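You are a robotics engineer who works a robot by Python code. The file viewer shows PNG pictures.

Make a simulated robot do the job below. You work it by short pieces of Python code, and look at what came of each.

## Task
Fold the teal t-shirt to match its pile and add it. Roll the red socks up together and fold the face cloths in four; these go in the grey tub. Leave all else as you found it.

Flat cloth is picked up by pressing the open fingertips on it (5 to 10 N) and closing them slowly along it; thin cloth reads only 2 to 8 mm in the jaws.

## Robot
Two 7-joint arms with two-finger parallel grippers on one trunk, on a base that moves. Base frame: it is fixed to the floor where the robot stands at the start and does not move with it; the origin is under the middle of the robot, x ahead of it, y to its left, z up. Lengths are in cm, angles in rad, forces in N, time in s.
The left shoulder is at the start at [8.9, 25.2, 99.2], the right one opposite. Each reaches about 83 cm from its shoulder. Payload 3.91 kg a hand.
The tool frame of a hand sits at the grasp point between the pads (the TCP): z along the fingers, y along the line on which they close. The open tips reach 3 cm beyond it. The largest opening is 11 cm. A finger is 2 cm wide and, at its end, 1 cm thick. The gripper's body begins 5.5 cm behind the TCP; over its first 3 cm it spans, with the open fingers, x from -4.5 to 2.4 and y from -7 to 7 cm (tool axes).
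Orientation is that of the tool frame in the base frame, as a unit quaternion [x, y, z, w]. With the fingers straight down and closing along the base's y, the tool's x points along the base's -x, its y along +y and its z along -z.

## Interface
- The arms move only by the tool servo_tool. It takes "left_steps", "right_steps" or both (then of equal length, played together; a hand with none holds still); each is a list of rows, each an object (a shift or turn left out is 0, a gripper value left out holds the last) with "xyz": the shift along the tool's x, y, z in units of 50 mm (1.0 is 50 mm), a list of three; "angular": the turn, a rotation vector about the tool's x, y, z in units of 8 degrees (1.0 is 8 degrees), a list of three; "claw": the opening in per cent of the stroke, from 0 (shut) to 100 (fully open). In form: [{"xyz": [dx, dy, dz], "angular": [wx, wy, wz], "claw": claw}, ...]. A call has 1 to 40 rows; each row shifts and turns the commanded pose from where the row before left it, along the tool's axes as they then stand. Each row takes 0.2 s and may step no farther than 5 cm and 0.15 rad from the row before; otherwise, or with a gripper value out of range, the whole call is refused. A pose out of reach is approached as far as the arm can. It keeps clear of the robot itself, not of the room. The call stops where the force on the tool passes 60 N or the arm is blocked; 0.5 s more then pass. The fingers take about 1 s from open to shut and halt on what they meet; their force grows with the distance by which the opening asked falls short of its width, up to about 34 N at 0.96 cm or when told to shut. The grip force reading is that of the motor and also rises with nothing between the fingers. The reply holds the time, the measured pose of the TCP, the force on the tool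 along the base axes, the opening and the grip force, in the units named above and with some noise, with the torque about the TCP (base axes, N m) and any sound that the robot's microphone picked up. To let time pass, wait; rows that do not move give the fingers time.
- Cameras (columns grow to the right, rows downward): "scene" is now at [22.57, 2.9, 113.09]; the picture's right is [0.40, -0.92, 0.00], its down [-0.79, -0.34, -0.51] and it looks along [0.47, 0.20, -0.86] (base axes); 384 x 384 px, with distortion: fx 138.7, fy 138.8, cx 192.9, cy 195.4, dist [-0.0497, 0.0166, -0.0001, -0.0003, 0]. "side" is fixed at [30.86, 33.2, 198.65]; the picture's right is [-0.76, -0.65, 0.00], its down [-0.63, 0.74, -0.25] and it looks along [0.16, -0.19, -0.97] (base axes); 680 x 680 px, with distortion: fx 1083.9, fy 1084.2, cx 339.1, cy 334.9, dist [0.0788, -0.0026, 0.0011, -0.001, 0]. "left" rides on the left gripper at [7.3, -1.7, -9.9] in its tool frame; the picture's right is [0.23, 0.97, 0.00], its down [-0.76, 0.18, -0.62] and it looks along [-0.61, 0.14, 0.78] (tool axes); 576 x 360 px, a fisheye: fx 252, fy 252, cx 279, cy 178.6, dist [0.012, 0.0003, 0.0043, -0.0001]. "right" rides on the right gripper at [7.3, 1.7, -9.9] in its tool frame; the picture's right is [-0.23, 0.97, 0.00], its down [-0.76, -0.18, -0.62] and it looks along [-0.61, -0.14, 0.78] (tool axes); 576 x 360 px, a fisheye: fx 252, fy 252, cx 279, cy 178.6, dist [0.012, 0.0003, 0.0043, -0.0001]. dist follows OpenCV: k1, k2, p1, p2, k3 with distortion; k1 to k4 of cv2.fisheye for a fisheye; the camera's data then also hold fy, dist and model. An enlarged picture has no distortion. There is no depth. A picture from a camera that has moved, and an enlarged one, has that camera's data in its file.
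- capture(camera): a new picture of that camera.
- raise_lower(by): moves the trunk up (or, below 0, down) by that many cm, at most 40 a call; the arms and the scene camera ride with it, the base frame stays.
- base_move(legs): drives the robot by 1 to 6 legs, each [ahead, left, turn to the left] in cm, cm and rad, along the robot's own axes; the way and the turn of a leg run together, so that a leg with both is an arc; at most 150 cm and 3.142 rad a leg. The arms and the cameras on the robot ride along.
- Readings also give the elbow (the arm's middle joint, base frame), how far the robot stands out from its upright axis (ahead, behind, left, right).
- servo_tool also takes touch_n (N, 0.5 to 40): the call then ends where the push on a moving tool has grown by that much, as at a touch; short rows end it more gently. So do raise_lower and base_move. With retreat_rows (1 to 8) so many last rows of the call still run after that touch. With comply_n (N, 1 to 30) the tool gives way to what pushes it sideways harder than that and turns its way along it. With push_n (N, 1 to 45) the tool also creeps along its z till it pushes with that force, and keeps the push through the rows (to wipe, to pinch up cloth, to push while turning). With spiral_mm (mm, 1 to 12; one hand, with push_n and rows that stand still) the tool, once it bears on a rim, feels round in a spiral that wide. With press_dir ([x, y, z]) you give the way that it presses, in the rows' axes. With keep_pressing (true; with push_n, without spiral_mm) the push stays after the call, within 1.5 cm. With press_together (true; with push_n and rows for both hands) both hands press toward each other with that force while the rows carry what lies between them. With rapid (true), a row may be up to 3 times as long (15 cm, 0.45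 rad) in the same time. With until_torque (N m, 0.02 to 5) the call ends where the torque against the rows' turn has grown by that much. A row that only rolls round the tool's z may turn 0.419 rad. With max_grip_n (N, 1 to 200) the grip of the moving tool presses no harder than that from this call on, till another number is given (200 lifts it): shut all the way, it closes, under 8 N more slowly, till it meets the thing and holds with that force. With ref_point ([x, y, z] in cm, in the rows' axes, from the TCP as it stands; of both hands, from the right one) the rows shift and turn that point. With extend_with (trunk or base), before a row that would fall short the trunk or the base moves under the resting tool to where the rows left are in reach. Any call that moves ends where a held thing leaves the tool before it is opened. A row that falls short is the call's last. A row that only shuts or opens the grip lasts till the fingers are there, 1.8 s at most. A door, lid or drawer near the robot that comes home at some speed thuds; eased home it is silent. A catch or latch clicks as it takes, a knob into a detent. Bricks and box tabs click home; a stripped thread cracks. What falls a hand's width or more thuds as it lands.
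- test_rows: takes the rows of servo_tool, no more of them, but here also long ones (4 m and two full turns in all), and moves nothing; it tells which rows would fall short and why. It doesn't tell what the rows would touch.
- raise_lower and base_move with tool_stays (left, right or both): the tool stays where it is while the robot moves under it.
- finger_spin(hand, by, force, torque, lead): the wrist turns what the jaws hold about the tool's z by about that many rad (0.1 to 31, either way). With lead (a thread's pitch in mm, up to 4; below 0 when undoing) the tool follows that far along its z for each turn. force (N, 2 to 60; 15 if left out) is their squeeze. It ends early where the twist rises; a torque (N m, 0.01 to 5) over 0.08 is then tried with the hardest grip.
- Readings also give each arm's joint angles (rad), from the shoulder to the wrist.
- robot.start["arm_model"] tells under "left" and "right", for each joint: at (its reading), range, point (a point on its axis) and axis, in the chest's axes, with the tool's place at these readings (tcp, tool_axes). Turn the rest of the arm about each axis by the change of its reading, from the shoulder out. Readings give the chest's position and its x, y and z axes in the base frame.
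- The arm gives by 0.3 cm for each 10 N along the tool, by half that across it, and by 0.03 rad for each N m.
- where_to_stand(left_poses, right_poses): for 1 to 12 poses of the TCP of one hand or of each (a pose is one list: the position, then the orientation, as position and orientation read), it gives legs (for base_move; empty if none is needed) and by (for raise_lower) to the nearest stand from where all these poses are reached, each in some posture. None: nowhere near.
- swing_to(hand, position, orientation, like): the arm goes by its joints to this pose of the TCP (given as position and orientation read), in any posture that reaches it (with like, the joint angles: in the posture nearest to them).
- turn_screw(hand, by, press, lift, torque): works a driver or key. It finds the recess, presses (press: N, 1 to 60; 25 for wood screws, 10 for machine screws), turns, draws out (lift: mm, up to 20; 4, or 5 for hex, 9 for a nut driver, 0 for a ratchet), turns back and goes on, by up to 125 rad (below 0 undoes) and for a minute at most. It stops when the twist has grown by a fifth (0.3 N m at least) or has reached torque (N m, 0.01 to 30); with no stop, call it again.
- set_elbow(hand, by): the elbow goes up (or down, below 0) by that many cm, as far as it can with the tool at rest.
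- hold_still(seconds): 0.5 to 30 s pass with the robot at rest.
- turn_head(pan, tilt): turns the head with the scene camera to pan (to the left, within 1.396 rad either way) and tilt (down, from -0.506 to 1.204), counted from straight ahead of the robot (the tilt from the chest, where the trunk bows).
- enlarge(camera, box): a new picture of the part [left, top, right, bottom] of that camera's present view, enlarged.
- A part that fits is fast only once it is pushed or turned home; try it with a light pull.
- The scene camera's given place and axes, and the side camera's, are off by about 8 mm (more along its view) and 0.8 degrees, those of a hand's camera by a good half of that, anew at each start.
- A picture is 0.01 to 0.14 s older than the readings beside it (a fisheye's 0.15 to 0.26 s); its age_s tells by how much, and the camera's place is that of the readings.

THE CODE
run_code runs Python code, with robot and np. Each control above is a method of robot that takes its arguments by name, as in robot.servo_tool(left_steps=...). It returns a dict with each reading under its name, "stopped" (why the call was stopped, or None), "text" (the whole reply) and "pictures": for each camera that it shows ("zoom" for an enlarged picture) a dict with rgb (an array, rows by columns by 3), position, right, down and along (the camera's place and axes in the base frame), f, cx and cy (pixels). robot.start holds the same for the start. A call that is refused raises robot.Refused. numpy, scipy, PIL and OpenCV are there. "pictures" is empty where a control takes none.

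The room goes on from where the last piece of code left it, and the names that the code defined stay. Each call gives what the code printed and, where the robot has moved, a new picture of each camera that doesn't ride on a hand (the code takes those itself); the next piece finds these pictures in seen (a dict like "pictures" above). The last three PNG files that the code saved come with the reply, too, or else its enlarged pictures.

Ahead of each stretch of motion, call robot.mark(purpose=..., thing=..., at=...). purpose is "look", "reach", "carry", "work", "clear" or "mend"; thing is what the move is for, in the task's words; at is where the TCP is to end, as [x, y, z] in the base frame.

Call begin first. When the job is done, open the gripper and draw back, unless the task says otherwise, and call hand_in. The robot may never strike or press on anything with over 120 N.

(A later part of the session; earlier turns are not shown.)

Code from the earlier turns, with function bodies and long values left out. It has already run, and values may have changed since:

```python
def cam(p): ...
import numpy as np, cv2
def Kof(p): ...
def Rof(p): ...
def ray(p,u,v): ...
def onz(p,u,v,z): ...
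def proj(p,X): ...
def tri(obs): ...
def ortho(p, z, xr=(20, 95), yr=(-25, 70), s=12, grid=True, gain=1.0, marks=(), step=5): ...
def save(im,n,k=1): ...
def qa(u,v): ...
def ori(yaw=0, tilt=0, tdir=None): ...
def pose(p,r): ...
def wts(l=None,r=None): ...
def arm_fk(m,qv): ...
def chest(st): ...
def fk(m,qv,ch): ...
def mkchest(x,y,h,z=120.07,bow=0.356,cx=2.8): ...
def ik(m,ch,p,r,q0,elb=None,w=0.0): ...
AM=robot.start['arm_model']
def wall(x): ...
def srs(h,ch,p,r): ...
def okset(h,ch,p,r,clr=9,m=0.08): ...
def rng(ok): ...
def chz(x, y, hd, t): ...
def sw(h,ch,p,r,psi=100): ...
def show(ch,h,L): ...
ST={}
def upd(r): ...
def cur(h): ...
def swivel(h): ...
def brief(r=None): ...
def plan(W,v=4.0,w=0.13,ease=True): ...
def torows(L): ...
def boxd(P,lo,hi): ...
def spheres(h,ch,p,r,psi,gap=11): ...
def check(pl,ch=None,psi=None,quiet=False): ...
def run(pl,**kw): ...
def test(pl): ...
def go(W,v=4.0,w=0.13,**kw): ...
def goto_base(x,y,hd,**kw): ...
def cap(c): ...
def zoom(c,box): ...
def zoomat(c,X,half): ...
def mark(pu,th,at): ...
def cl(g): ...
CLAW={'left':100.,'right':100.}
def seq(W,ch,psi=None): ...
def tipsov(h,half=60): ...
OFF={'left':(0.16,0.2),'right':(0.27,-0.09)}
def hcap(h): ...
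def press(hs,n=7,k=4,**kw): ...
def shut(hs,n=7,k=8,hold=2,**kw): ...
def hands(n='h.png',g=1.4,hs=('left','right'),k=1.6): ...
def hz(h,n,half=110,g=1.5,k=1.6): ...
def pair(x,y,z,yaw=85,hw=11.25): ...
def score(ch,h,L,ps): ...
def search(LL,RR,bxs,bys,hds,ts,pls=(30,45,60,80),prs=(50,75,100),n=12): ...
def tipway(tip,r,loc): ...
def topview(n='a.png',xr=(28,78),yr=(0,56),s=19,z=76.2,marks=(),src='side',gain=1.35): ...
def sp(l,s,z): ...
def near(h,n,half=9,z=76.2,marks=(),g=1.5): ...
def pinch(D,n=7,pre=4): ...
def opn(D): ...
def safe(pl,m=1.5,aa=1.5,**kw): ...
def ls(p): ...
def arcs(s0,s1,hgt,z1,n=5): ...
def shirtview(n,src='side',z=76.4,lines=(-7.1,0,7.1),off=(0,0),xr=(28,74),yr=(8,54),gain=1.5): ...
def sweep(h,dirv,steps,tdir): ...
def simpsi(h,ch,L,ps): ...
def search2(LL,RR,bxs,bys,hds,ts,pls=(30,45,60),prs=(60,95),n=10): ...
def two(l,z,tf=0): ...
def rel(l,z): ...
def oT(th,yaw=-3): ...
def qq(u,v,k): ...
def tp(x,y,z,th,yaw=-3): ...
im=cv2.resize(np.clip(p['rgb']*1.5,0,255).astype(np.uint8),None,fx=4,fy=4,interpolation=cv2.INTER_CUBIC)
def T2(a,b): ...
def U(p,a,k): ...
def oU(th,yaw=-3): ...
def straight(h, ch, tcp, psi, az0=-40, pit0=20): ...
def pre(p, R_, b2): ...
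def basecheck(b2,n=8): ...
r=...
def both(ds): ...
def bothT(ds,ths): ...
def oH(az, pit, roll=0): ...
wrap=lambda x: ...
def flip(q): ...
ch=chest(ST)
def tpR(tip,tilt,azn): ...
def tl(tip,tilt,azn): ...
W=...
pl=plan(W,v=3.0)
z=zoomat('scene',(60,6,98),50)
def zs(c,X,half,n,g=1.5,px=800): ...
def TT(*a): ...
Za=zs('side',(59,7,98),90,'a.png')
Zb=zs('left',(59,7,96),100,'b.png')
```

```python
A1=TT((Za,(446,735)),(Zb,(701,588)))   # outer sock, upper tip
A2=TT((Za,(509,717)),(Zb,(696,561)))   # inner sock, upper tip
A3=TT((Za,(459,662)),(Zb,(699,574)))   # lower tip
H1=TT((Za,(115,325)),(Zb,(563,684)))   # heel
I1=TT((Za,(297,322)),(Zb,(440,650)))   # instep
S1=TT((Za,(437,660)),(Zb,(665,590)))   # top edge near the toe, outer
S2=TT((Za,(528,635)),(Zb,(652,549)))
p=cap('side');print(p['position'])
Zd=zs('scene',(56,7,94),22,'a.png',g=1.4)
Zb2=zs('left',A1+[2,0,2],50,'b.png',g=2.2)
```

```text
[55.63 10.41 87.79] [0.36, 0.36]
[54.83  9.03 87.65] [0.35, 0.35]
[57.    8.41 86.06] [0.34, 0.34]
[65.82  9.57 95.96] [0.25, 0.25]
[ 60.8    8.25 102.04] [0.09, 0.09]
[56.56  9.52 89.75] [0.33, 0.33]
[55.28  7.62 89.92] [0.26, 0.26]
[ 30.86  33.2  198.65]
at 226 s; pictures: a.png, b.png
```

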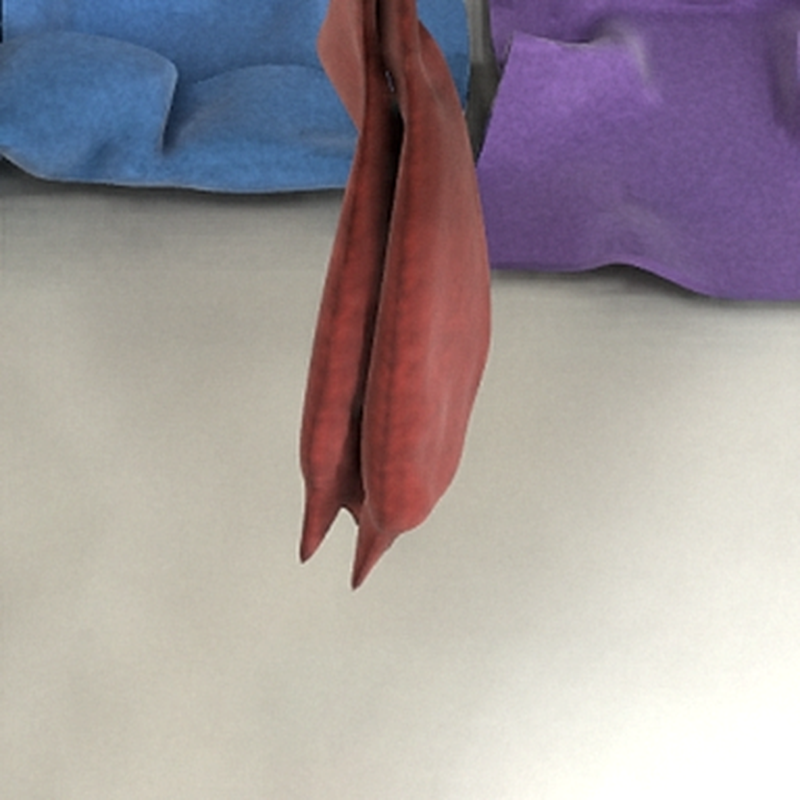

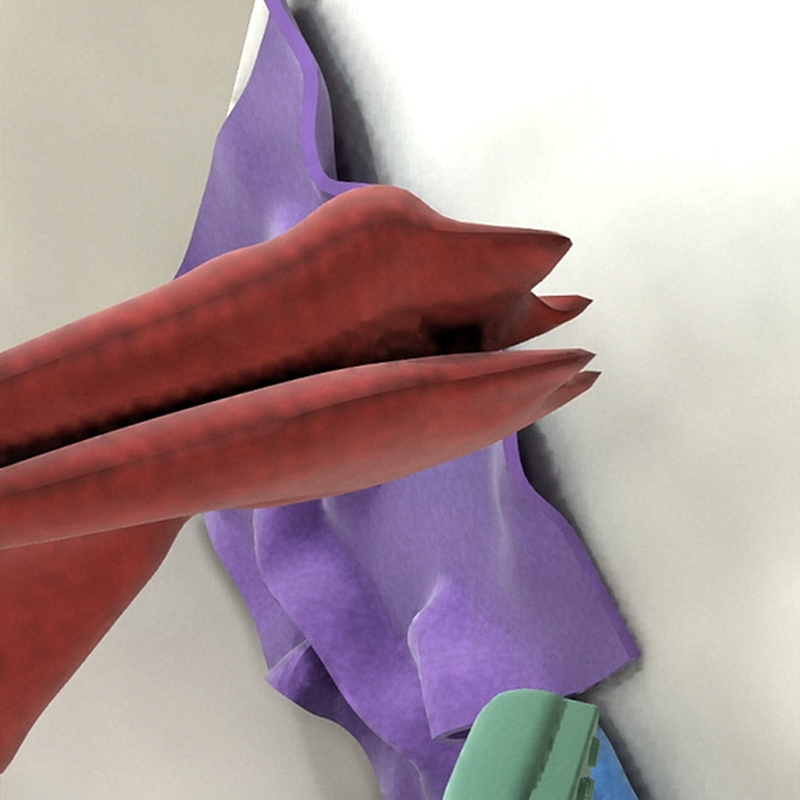

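```python
ch=chest(ST);q0=np.array(ST['left_joint angles'])
GC=np.array([57.55,8.9,89.05])
def qleft(p,R_,ps,fl=True):
    o=srs('left',ch,np.array(p,float),R_);q=o[0][int(round(ps/5))];return (flip(q) if fl else q),o[1][int(round(ps/5))]
socks=np.array([[56.3,9,87],[58,9,90],[60,8.6,94],[62,8.4,98],[62,7,104],[62,5,112],[65.8,9.5,96]])
for az,pit,back,ps in((-42,28,9,45),(-45,28,10,45),(-45,28,12,45),(-48,28,10,50)):
    Rg=oH(az,pit);d=Rg.apply([0,0,1]);G=GC-1.6*d;P=G-back*d
    qg,Eg=qleft(G,Rg,ps);qp,Ep=qleft(P,Rg,ps);print(az,'G',G,qg,Eg,'\n   pre',P,qp,Ep)
    m=99;zmin=999;ey=0
    for f in np.linspace(0,1,21):
        p,Rm,pts=fk(AM['left'],q0+f*(qp-q0),ch)
        X=np.array([p+Rm@v for v in([0,3.5,3],[0,-3.5,3],[7.3,-1.7,-9.9],[0,7,-6],[0,-7,-6])])
        m=min(m,np.linalg.norm(X[:,None]-socks[None],axis=2).min());zmin=min(zmin,X[:,2].min());ey=max(ey,pts[3][1])
    print('   min to socks',round(m,1),'zmin',round(zmin,1),'elbow y',round(ey,1))
```

```text
-42 G [56.5   9.85 89.8 ] [ 0.74  0.31 -1.05  1.62 -2.58  0.58  0.09] [20.9  41.48 98.52] 
   pre [50.59 15.16 94.03] [ 0.6   0.49 -0.91  1.96 -2.55  0.72  0.07] [15.19 46.47 98.21]
   min to socks 7.5 zmin 91.4 elbow y 50.8
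-45 G [56.55  9.9  89.8 ] [ 0.74  0.31 -1.04  1.6  -2.45  0.57 -0.06] [21.03 41.56 98.64] 
   pre [50.31 16.14 94.5 ] [ 0.58  0.51 -0.86  1.97 -2.41  0.73 -0.07] [14.66 46.99 98.33]
   min to socks 8.6 zmin 91.4 elbow y 50.8
-45 G [56.55  9.9  89.8 ] [ 0.74  0.31 -1.04  1.6  -2.45  0.57 -0.06] [21.03 41.56 98.64] 
   pre [49.06 17.39 95.43] [ 0.54  0.54 -0.81  2.03 -2.39  0.76 -0.09] [13.28 47.8  98.36]
   min to socks 10.4 zmin 91.4 elbow y 50.8
-48 G [56.6   9.95 89.8 ] [ 0.8   0.33 -1.1   1.58 -2.33  0.53 -0.12] [22.12 42.66 99.89] 
   pre [50.7  16.51 94.5 ] [ 0.65  0.55 -0.91  1.93 -2.3   0.68 -0.13] [15.81 48.45 99.8 ]
   min to socks 8.5 zmin 91.4 elbow y 50.8
at 226 s; pictures: none, as the robot has not moved
```

```python
Rg=oH(-43,28);d=Rg.apply([0,0,1]);G=GC-1.6*d;P=G-9.5*d
qp,_=qleft(P,Rg,45)
mark('reach','red socks',G)
r=upd(robot.swing_to(hand='left',position=[float(x) for x in P],orientation=[float(x) for x in Rg.as_quat()],like=[float(x) for x in qp]));brief(r)
Za=zs('side',(57,9,92),70,'a.png');Zb=zs('left',(57,9,90),110,'b.png',g=1.7)
p=hcap('left');im=cv2.resize(np.clip(p['rgb']*1.5,0,255).astype(np.uint8),None,fx=2,fy=2)
for X in(GC,A1,A2,A3): u,v=(proj(p,X)+.5)*2;cv2.circle(im,(int(u),int(v)),3,(0,255,255),-1)
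save(im,'c.png')
```

```text
Traceback (most recent call last):
  File "code103", line 4, in <module>
    r=upd(robot.swing_to(hand='left',position=[float(x) for x in P],orientation=[float(x) for x in Rg.as_quat()],like=[float(x) for x in qp]));brief(r)
          ~~~~~~~~~~~~~~^^^^^^^^^^^^^^^^^^^^^^^^^^^^^^^^^^^^^^^^^^^^^^^^^^^^^^^^^^^^^^^^^^^^^^^^^^^^^^^^^^^^^^^^^^^^^^^^^^^^^^^^^^^^^^^^^^^^^
Refused: it found no way there; nothing moved
at 226 s; pictures: scene, side
```

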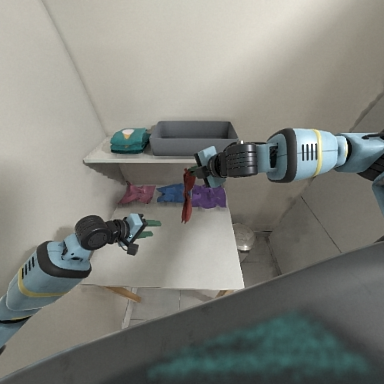

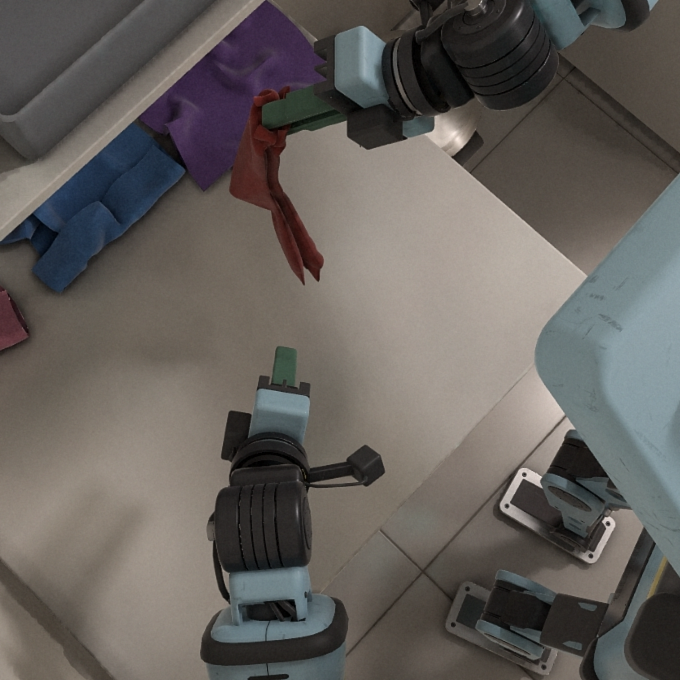

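```python
p0=cur('left')[0]
for f in np.linspace(0,1,9):
    q=q0+f*(qp-q0);p,Rm,pts=fk(AM['left'],q,ch);print(round(f,2),p,Rm[:,2],q[4:],round(np.linalg.norm(p-(p0+f*(P-p0))),1))
print(robot.start['arm_model']['left']['at'])
```

```text
0.0 [48.05 22.06 95.99] [ 0.45 -0.54 -0.71] [ 0.96 -1.11  1.24] 0.1
0.12 [53.91 24.3  98.92] [ 0.77 -0.39 -0.51] [ 0.52 -0.88  1.09] 7.0
0.25 [ 56.84  25.1  103.84] [ 0.93 -0.32 -0.21] [ 0.09 -0.65  0.94] 12.5
0.38 [ 56.78  23.63 108.6 ] [ 0.93 -0.36  0.09] [-0.34 -0.42  0.78] 15.9
0.5 [ 54.61  20.18 111.1 ] [ 0.82 -0.51  0.26] [-0.77 -0.19  0.63] 16.9
0.62 [ 51.76  16.06 110.15] [ 0.68 -0.69  0.25] [-1.21  0.04  0.48] 15.5
0.75 [ 49.67  13.04 105.9 ] [ 0.58 -0.81  0.07] [-1.64  0.27  0.33] 12.0
0.88 [49.22 12.67 99.86] [ 0.57 -0.79 -0.21] [-2.07  0.5   0.17] 6.6
1.0 [50.4  15.58 94.25] [ 0.65 -0.6  -0.47] [-2.5   0.73  0.02] 0.0
[2.52549, 0.72955, -1.52716, 2.03854, 1.90747, -1.68128, 1.33657]
at 226 s; pictures: none, as the robot has not moved
```

```python
def oHang(R_):
    d=R_.apply([0,0,1]);az=np.degrees(np.arctan2(d[1],d[0]));pit=-np.degrees(np.arcsin(d[2]))
    return az,pit,np.degrees((oH(az,pit).inv()*R_).as_rotvec()[2])
def easeT(N):
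    wt=np.ones(N);wt[0]=wt[-1]=.5;ts=np.concatenate([[0],np.cumsum(wt)]);return ts/ts[-1]
def qpath(h,L,ps):
    out=[];qprev=np.array(ST[h+'_joint angles'])
    for i,(p,R_,c) in enumerate(L):
        o=srs(h,chest(ST),p,R_);k=int(round((ps[i] if hasattr(ps,'__len__') else ps)/5));q=o[0][k];qf=flip(q)
        q=q if np.abs(wrap(q-qprev))[4]<=np.abs(wrap(qf-qprev))[4] else qf
        q=qprev+wrap(q-qprev);out.append(np.concatenate([q,o[1][k]]));qprev=q
    return np.array(out)
a0=np.array(oHang(cur('left')[1]));a0[2]-=360;print(a0)
AZ=-36;Rg=oH(AZ,28);d=Rg.apply([0,0,1]);G=GC-1.6*d;P=G-8.5*d
a1=np.array([AZ,28,0.]);p0=cur('left')[0]
L=[(p0+f*(P-p0),oH(*(a0+f*(a1-a0))),cl(5)+f*(cl(6)-cl(5))) for f in easeT(15)];L[0]=(p0,cur('left')[1],CLAW['left'])
print(qpath('left',L,50)[::3].round(2)); plw={'left':L};print(safe(plw))
```

```text
[ -50.18   45.09 -259.64]
[[  0.68   0.61  -0.77   2.04   0.95  -1.13   1.23  15.81  50.43 101.38]
 [  0.67   0.6   -0.81   2.04   0.88  -1.05   0.5   15.73  49.99 100.97]
 [  0.66   0.58  -0.87   2.04   0.77  -0.95  -0.37  15.75  49.41 100.5 ]
 [  0.66   0.56  -0.94   2.03   0.63  -0.86  -1.22  15.93  48.75 100.08]
 [  0.67   0.54  -1.01   2.01   0.47  -0.78  -2.04  16.29  47.99  99.69]
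 [  0.68   0.51  -1.07   1.99   0.31  -0.73  -2.7   16.74  47.25  99.4 ]]
left rows 15 margin (np.float64(0.3), 15, array([ 0.68,  0.51, -1.07,  1.99,  0.31, -0.73, -2.7 ])) out of reach [] {'lwall': (0.0, 'elbow', 0)}
arm-arm (np.float64(16.8), 'cam', 'body', 15)
NOT SAFE
False
at 226 s; pictures: scene, side
```

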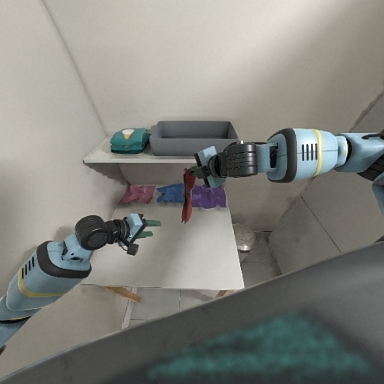

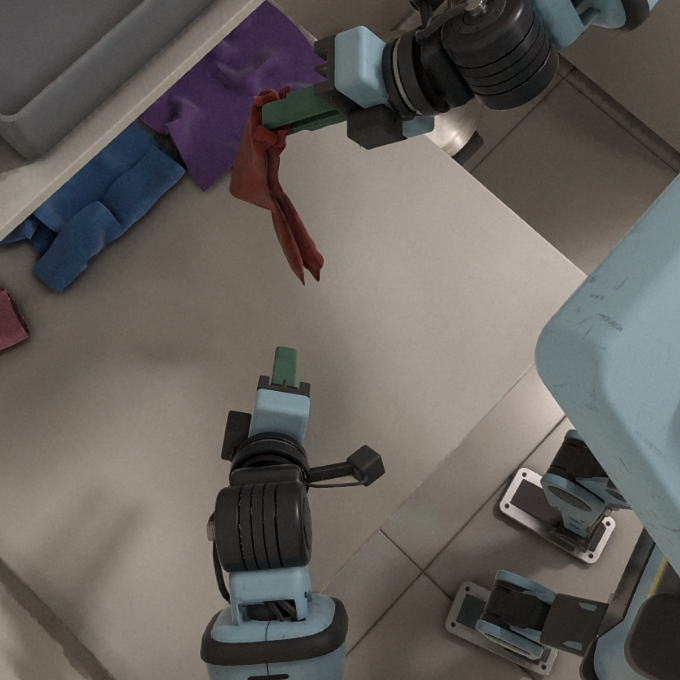

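```python
AZ=-33;Rg=oH(AZ,28);d=Rg.apply([0,0,1]);G=GC-1.6*d;P=G-8*d
a1=np.array([AZ,28,0.])
g=lambda f:1-(1-f)**2
L=[(p0+g(f)*(P-p0),oH(*(a0+f*(a1-a0))),cl(5)+f*(cl(6)-cl(5))) for f in easeT(15)];L[0]=(p0,cur('left')[1],CLAW['left'])
print(qpath('left',L,50)[::3].round(2)); plw={'left':L};test(plw)
mark('reach','red socks',G); run(plw,rapid=True)
Za=zs('side',(57,9,92),70,'a.png');Zb=zs('left',(57,9,90),110,'b.png',g=1.7)
p=hcap('left');im=cv2.resize(np.clip(p['rgb']*1.5,0,255).astype(np.uint8),None,fx=2,fy=2)
for X in(GC,A1,A2,A3): u,v=(proj(p,X)+.5)*2;cv2.circle(im,(int(u),int(v)),3,(0,255,255),-1)
save(im,'c.png')
```

```text
[[  0.68   0.61  -0.77   2.04   0.95  -1.13   1.23  15.81  50.43 101.38]
 [  0.69   0.57  -0.86   2.03   0.83  -1.03   0.54  16.6   49.38 100.89]
 [  0.7    0.54  -0.95   2.01   0.68  -0.94  -0.28  17.28  48.29 100.4 ]
 [  0.71   0.51  -1.02   2.     0.51  -0.86  -1.09  17.63  47.44  99.98]
 [  0.7    0.5   -1.08   1.99   0.34  -0.8   -1.9   17.62  46.91  99.61]
 [  0.69   0.49  -1.11   1.99   0.19  -0.76  -2.57  17.32  46.72  99.34]]
every row is in reach
STOPPED: stopped in row 6 (left hand): the arm was blocked; the commanded pose is now the measured one
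l [48.88 18.39 95.03] z [ 0.52 -0.54 -0.66] F [ 0.2  0.3 -0.2] gap 5.32 grip 0.0 E [ 17.31  49.9  101.9 ] sw 55 q [ 0.74  0.59 -0.95  2.03  0.79 -0.98  0.42]
r [ 60.14   3.44 113.29] z [ 0.62  0.53 -0.58] F [-0.2  0.2  0.3] gap 0.7 grip 3.6 E [ 43.78 -36.9  128.19] sw 100 q [ 1.89  0.87 -1.78  2.18  0.73 -0.89 -0.37]
  > left joints allow a turn about the tool's z of: [5.585, -2.967]
  > the left forearm leant on something, up to 33 N
  > stops so far: 2
  > stopped in row 6 (left hand): the arm was blocked; the commanded pose is now the measured one
at 228 s; pictures: scene, side, a.png, b.png, c.png
```

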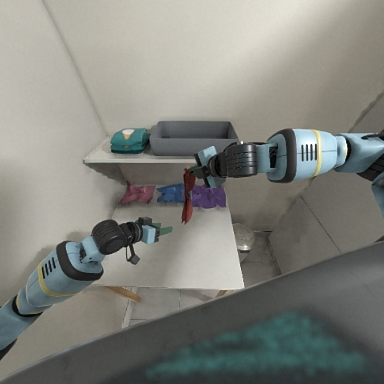

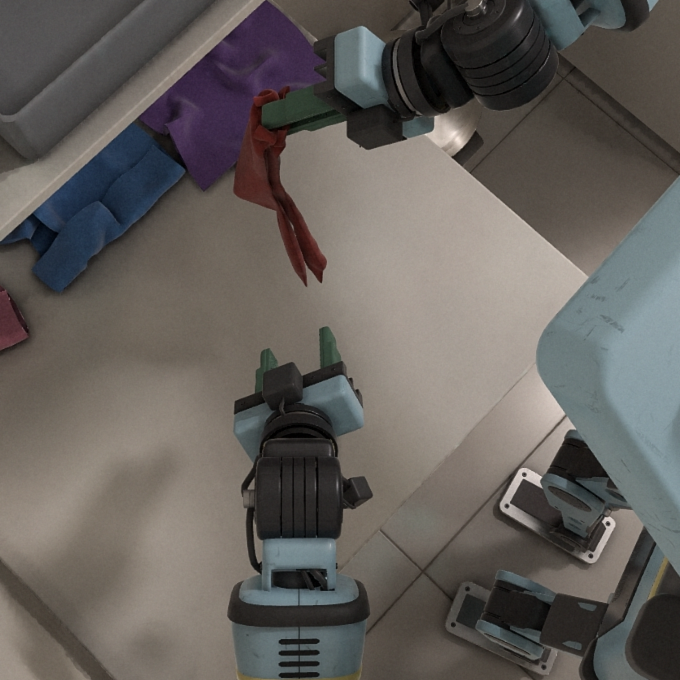

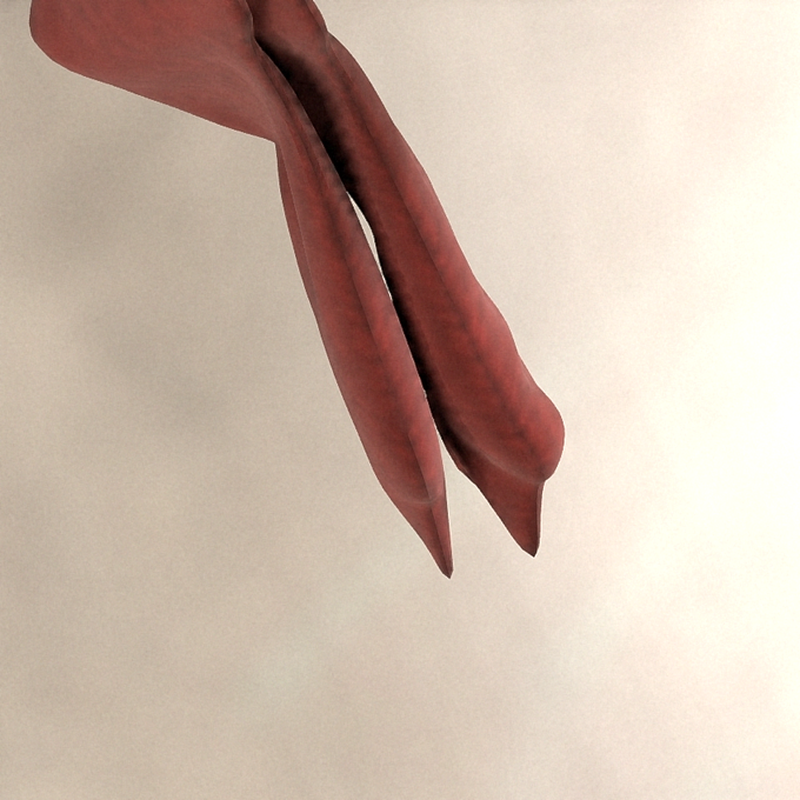

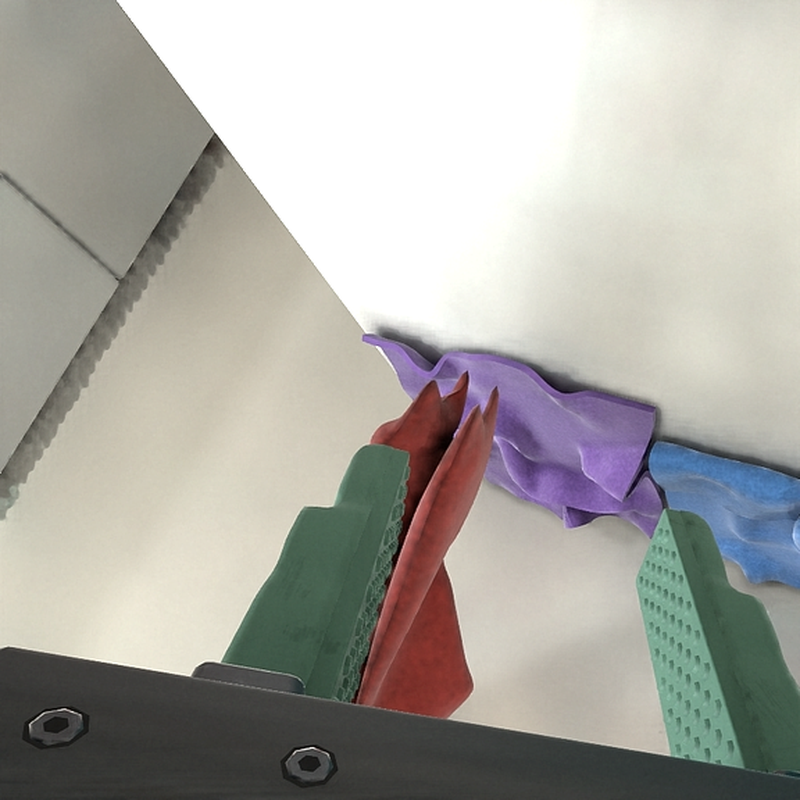

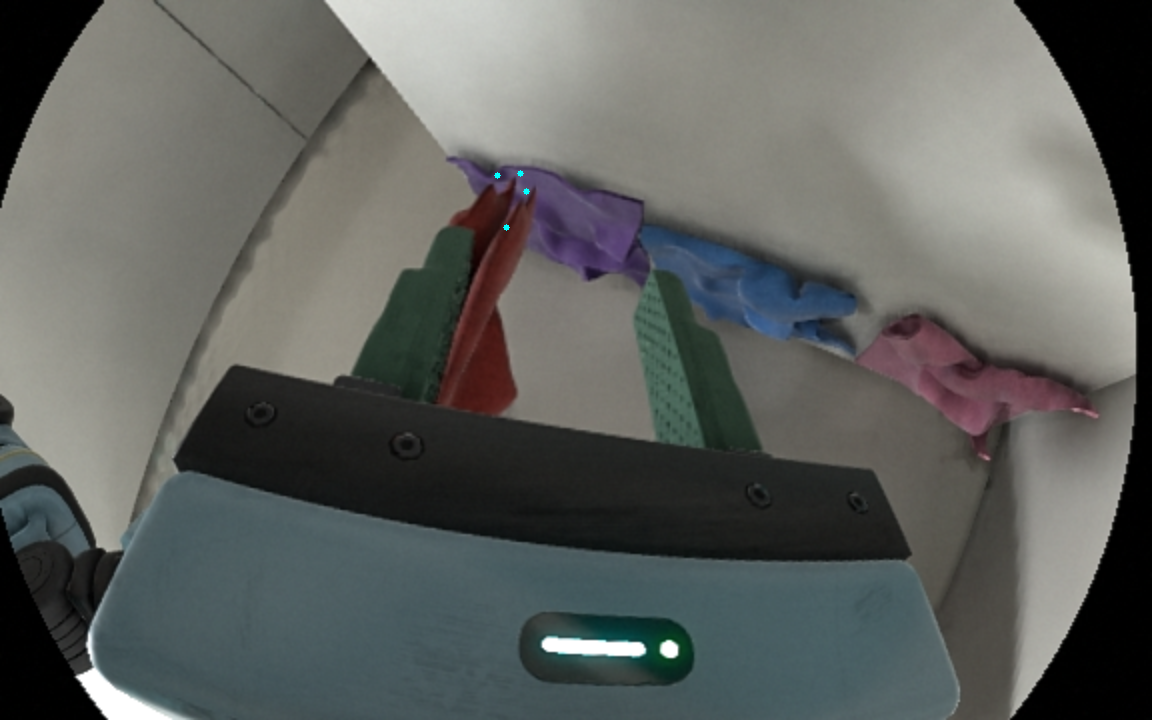

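```python
CLAW['left']=cl(5.32)
mark('mend','red socks',cur('left')[0]); r=upd(robot.set_elbow(hand='left',by=-7)); brief(r)
SH=np.array([1,-8,0.])
p0=cur('left')[0];a0=np.array(oHang(cur('left')[1]));print(a0)
```

```text
l [48.9  18.44 95.  ] z [ 0.52 -0.54 -0.66] F [ 0.1  0.6 -0.1] gap 5.32 grip 0.1 E [13.7  41.09 95.2 ] sw 25 q [ 0.46  0.31 -0.56  2.02  0.72 -1.26  0.09]
r [ 60.14   3.51 113.28] z [ 0.62  0.53 -0.58] F [-0.2  0.3  0.1] gap 0.7 grip 3.9 E [ 43.8  -36.79 128.29] sw 100 q [ 1.89  0.87 -1.78  2.18  0.72 -0.89 -0.37]
  > stops so far: 2
[-46.43  41.62 158.51]
at 230 s; pictures: scene, side
```

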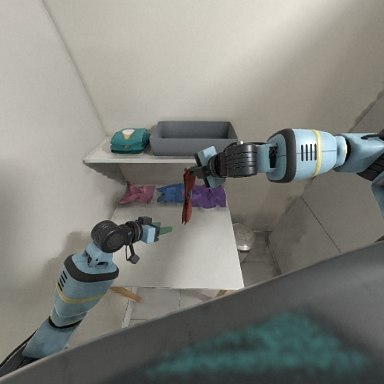

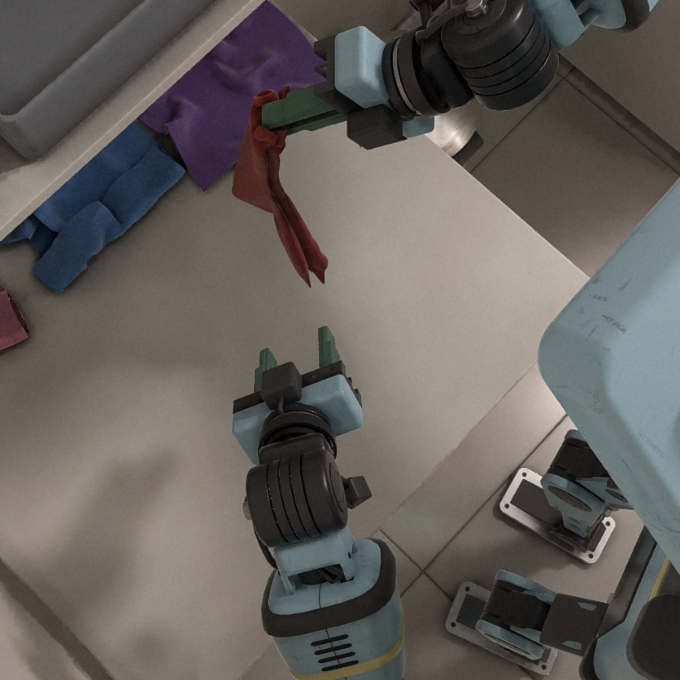

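```python
a0[2]-=360
GC=GC+SH;G=GC-1.6*d;P=G-8*d
pr,Rr=cur('right');N=22;fs=easeT(N)
L=[(p0+g(f)*(P-p0),oH(*(a0+f*(a1-a0))),cl(5.32)+f*(cl(6)-cl(5.32))) for f in fs];L[0]=(p0,cur('left')[1],CLAW['left'])
Rl=[(pr+g(f)*SH,Rr,0.) for f in fs]
print(max((a[1].inv()*b[1]).magnitude() for a,b in zip(L[:-1],L[1:])))
for ps in(30,50,70,90): print(ps,qpath('left',L,ps)[[11,22]].round(2).tolist())
pl1={'left':L[:13],'right':Rl[:13]};print(safe(pl1))
```

```text
0.1628003857204968
30 [[0.56, 0.24, -0.88, 1.92, 0.4, -1.0, -1.28, 17.06, 38.6, 95.61], [0.56, 0.19, -1.01, 1.87, 0.1, -0.86, -2.75, 17.35, 37.01, 95.31]]
50 [[0.81, 0.38, -1.18, 1.92, 0.38, -0.89, -0.94, 21.6, 43.95, 100.35], [0.82, 0.31, -1.3, 1.87, 0.04, -0.84, -2.37, 22.56, 41.6, 99.83]]
70 [[1.1, 0.44, -1.51, 1.92, 0.32, -0.78, -0.57, 26.34, 46.87, 106.75], [1.1, 0.34, -1.61, 1.87, -0.02, -0.84, -1.98, 27.74, 43.77, 105.92]]
90 [[1.4, 0.41, -1.85, 1.92, 0.19, -0.71, -0.14, 30.69, 47.01, 114.02], [1.38, 0.29, -1.92, 1.87, -0.08, -0.86, -1.59, 32.26, 43.27, 112.84]]
left rows 12 margin (np.float64(0.49), 0, array([ 0.44,  0.29, -0.53,  2.02,  0.71, -1.28,  0.07])) out of reach [] {}
right rows 12 margin (np.float64(0.3), 9, array([ 1.99,  1.02, -1.91,  2.21,  0.77, -0.76, -0.44])) out of reach [] {}
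arm-arm (np.float64(16.0), 'body', 'body', 12)
True
at 230 s; pictures: scene, side
```

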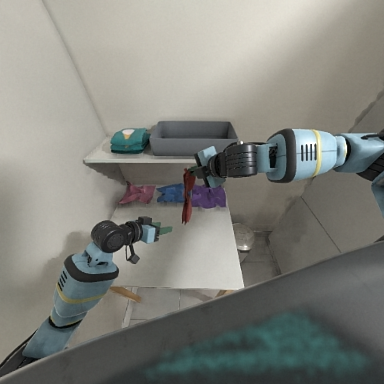

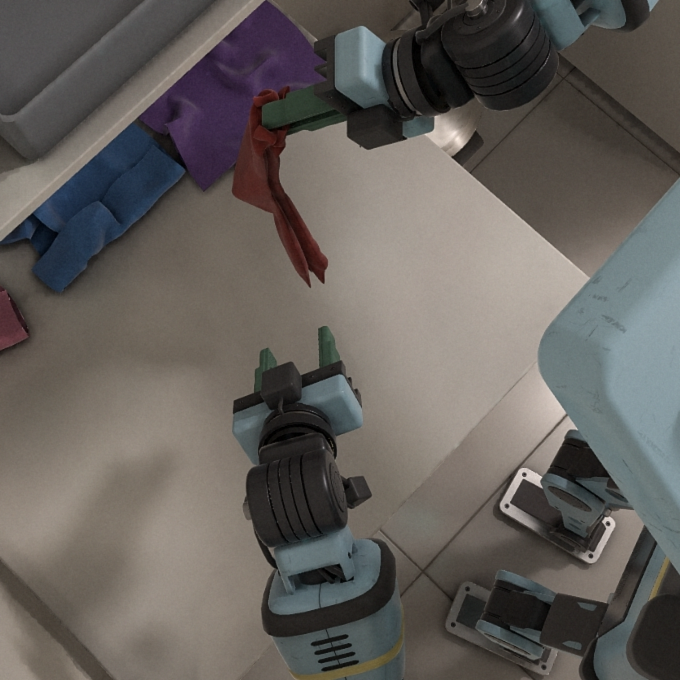

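```python
N=25;fs=easeT(N);g2=lambda f:1-(1-f)**2.5
L=[(p0+g2(f)*(P-p0),oH(*(a0+f*(a1-a0))),cl(5.32)+f*(cl(6)-cl(5.32))) for f in fs];L[0]=(p0,cur('left')[1],CLAW['left'])
Rl=[(pr+g2(f)*SH,Rr,0.) for f in fs]
pl1={'left':L,'right':Rl}
if safe(pl1):
    mark('reach','red socks',G); run(pl1)
Za=zs('side',GC+[0,0,2],70,'a.png');Zb=zs('left',GC,110,'b.png',g=1.7)
p=hcap('left');im=cv2.resize(np.clip(p['rgb']*1.5,0,255).astype(np.uint8),None,fx=2,fy=2)
for X in(GC,A1+SH,A2+SH,A3+SH): u,v=(proj(p,X)+.5)*2;cv2.circle(im,(int(u),int(v)),3,(0,255,255),-1)
save(im,'c.png')
```

```text
left rows 25 margin (np.float64(0.16), 25, array([ 0.51,  0.16, -0.94,  1.87,  0.12, -0.87, -2.85])) out of reach [] {}
right rows 25 margin (np.float64(0.3), 25, array([ 2.04,  1.1 , -1.96,  2.21,  0.81, -0.7 , -0.52])) out of reach [] {}
arm-arm (np.float64(15.8), 'body', 'body', 14)
l [51.48  5.54 93.53] z [ 0.75 -0.48 -0.46] F [ 0.5  0.5 -0.1] gap 5.91 grip 0.1 E [ 29.7  43.9 108.7] sw 80 q [ 1.22  0.33 -1.74  1.86 -0.07 -0.85 -1.8 ]
r [ 61.15  -4.56 113.31] z [ 0.62  0.53 -0.58] F [-0.3  0.2  0.1] gap 0.7 grip 3.6 E [ 38.49 -43.39 127.59] sw 95 q [ 1.92  1.12 -1.81  2.21  0.84 -0.75 -0.59]
  > left joints allow a turn about the tool's z of: [2.269, -2.967]
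  > right joints allow a turn about the tool's z of: [3.84, -2.967]
  > stops so far: 2
at 235 s; pictures: scene, side, a.png, b.png, c.png
```

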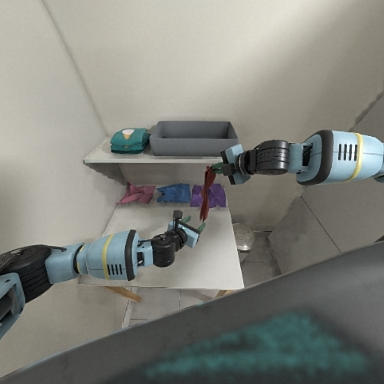

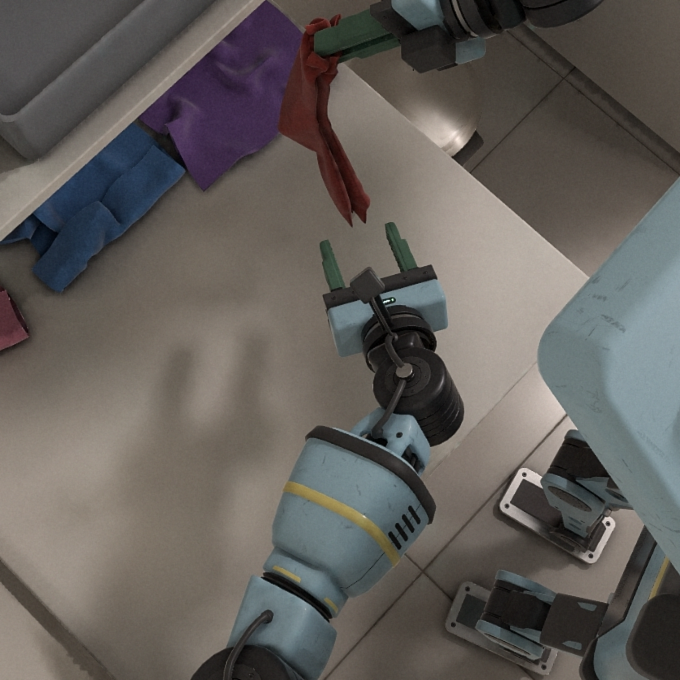

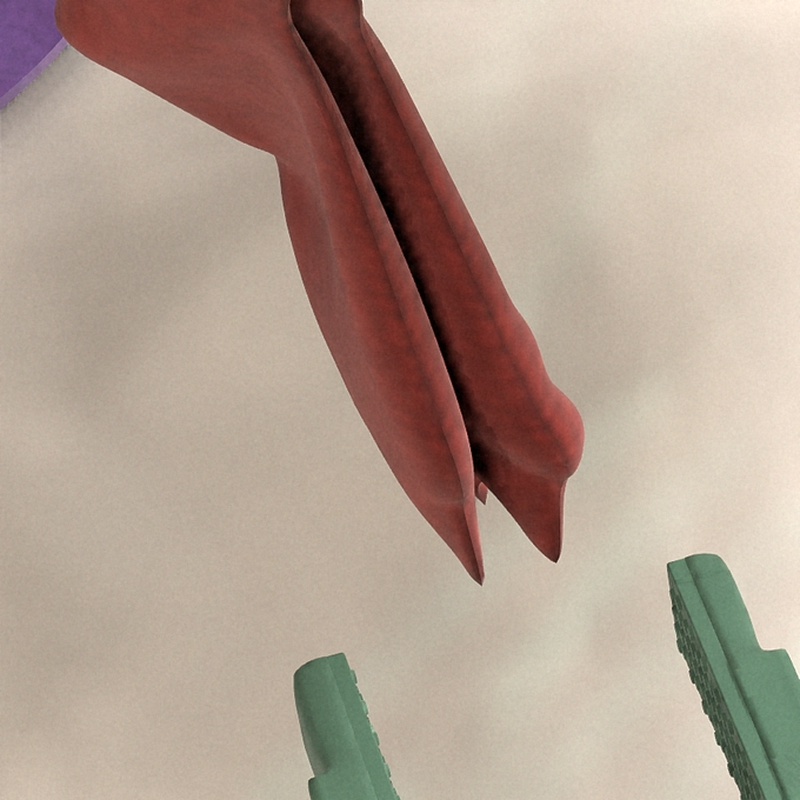

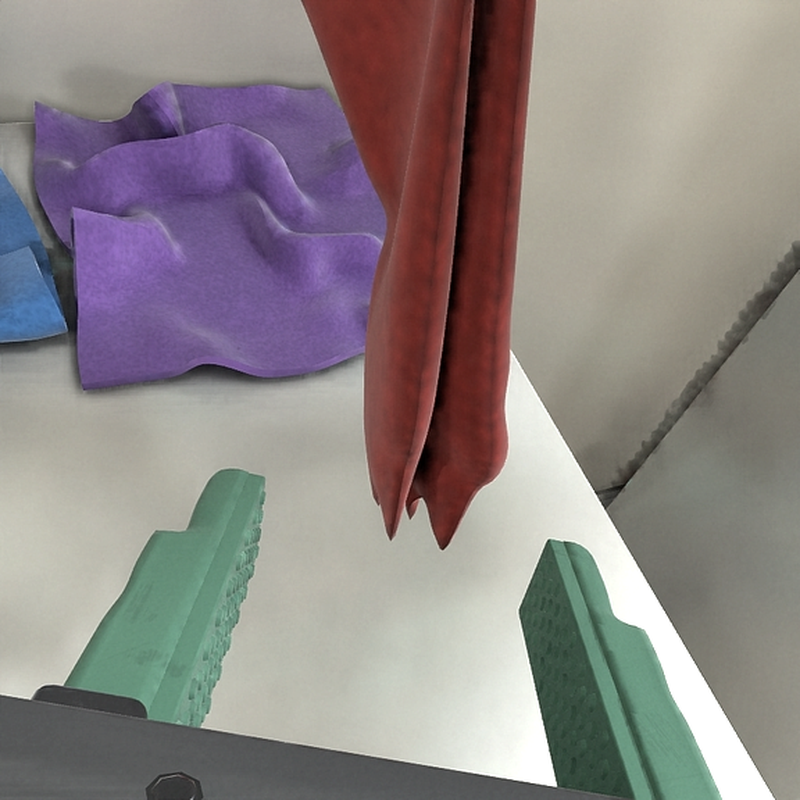

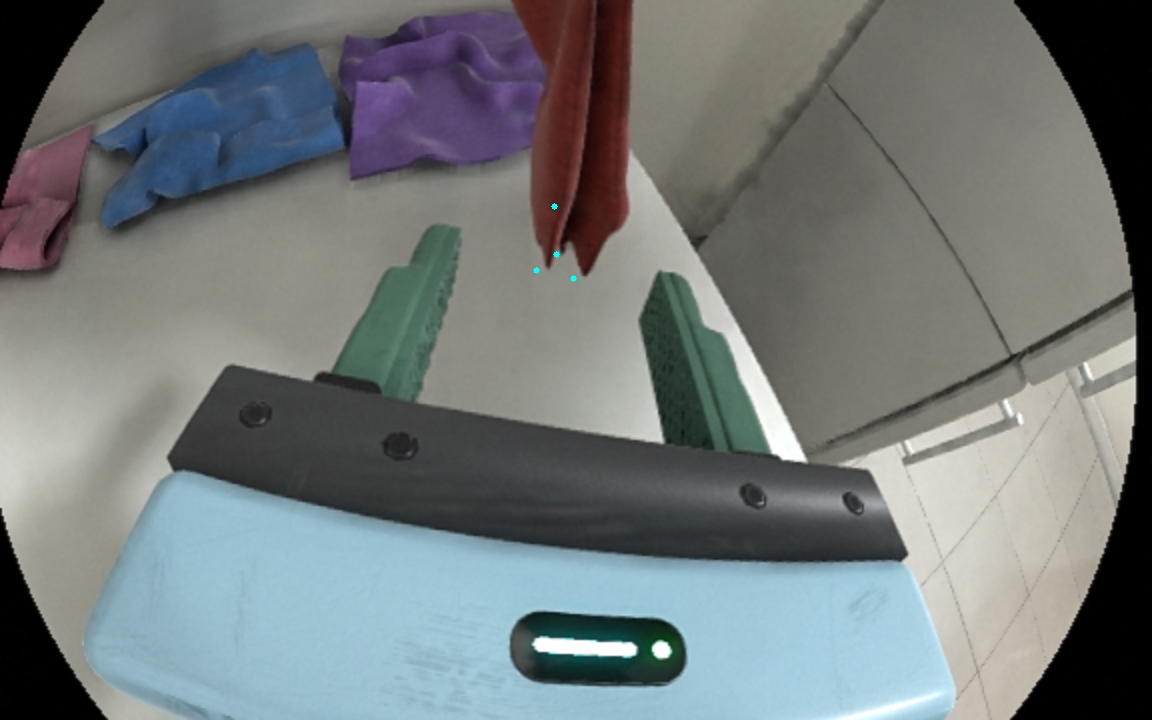

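```python
G2=G+Rg.apply([0,0.4,0])+[0,0,0.2]
pl=plan({'left':[(G2,Rg,None)]},v=2.5)
if safe(pl): run(pl)
Za=zs('side',GC+[0,0,2],70,'a.png');Zb=zs('left',GC,90,'b.png',g=1.7);Zc=zs('right',GC+[0,0,3],70,'c.png',g=1.5)
```

```text
left rows 5 margin (np.float64(0.53), 5, array([ 1.22,  0.13, -1.77,  1.51, -0.06, -0.68, -1.76])) out of reach [] {'lwall': (5.8, 'elbow', 0)}
arm-arm (np.float64(14.1), 'cam', 'body', 5)
l [57.13  1.27 90.1 ] z [ 0.74 -0.49 -0.47] F [ 0.2  0.4 -0.2] gap 5.91 grip 0.1 E [ 31.69  37.81 107.79] sw 80 q [ 1.2   0.13 -1.74  1.51 -0.04 -0.67 -1.8 ]
r [ 61.15  -4.54 113.34] z [ 0.62  0.53 -0.58] F [-0.1  0.3  0.3] gap 0.7 grip 4.2 E [ 38.49 -43.39 127.59] sw 95 q [ 1.92  1.12 -1.81  2.21  0.84 -0.75 -0.59]
  > left joints allow a turn about the tool's z of: [2.269, -2.443]
  > stops so far: 2
at 237 s; pictures: scene, side, a.png, b.png, c.png
```

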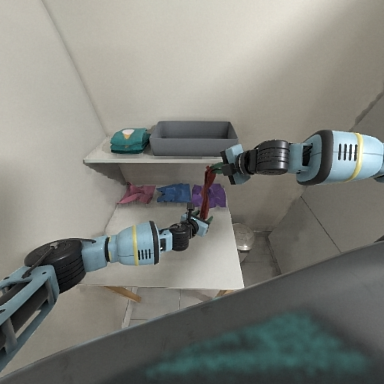

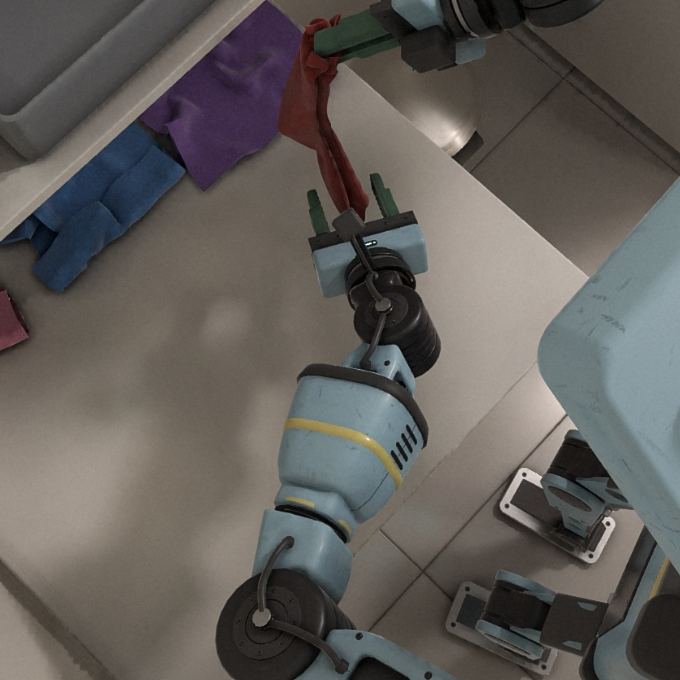

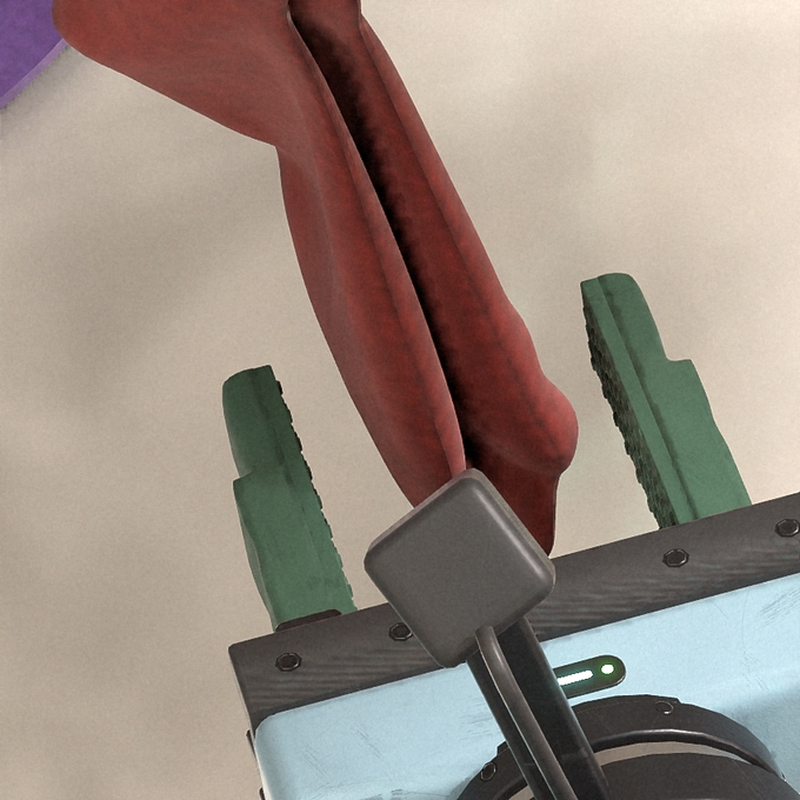

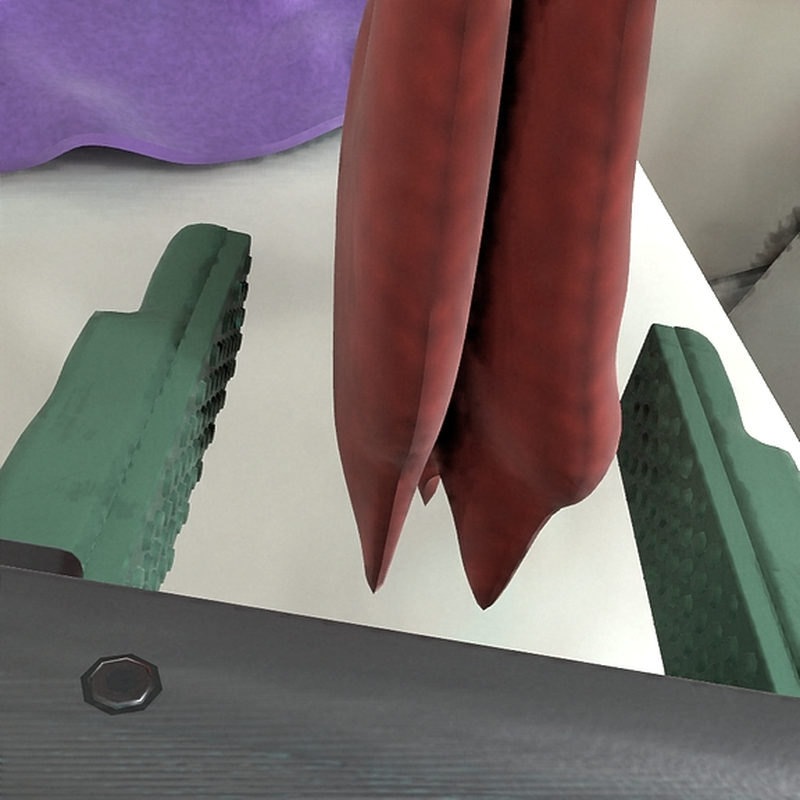

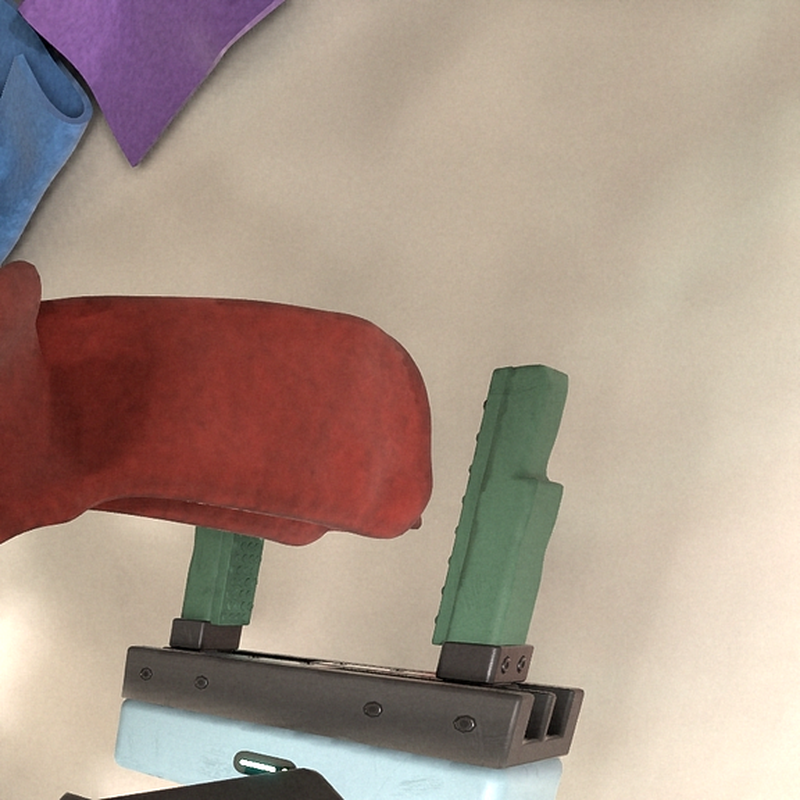

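```python
mark('work','red socks',G2)
r=upd(robot.servo_tool(left_steps=[{'claw':0.},{}]));CLAW['left']=0.;brief(r)
Za=zs('side',GC+[0,0,6],90,'a.png');Zb=zs('left',GC+[1,0,2],130,'b.png',g=1.7);Zc=zs('right',GC+[0,0,6],100,'c.png',g=1.5)
```

```text
l [57.12  1.28 90.11] z [ 0.74 -0.49 -0.47] F [ 0.   0.5 -0.1] gap 0.41 grip 33.8 E [ 31.69  37.81 107.79] sw 80 q [ 1.2   0.13 -1.74  1.51 -0.04 -0.68 -1.8 ]
r [ 61.15  -4.56 113.33] z [ 0.62  0.53 -0.58] F [0.  0.  0.3] gap 0.7 grip 4.0 E [ 38.49 -43.39 127.59] sw 95 q [ 1.92  1.12 -1.81  2.21  0.84 -0.75 -0.59]
  > left joints allow a turn about the tool's z of: [2.269, -2.443]
  > stops so far: 2
at 238 s; pictures: scene, side, a.png, b.png, c.png
```

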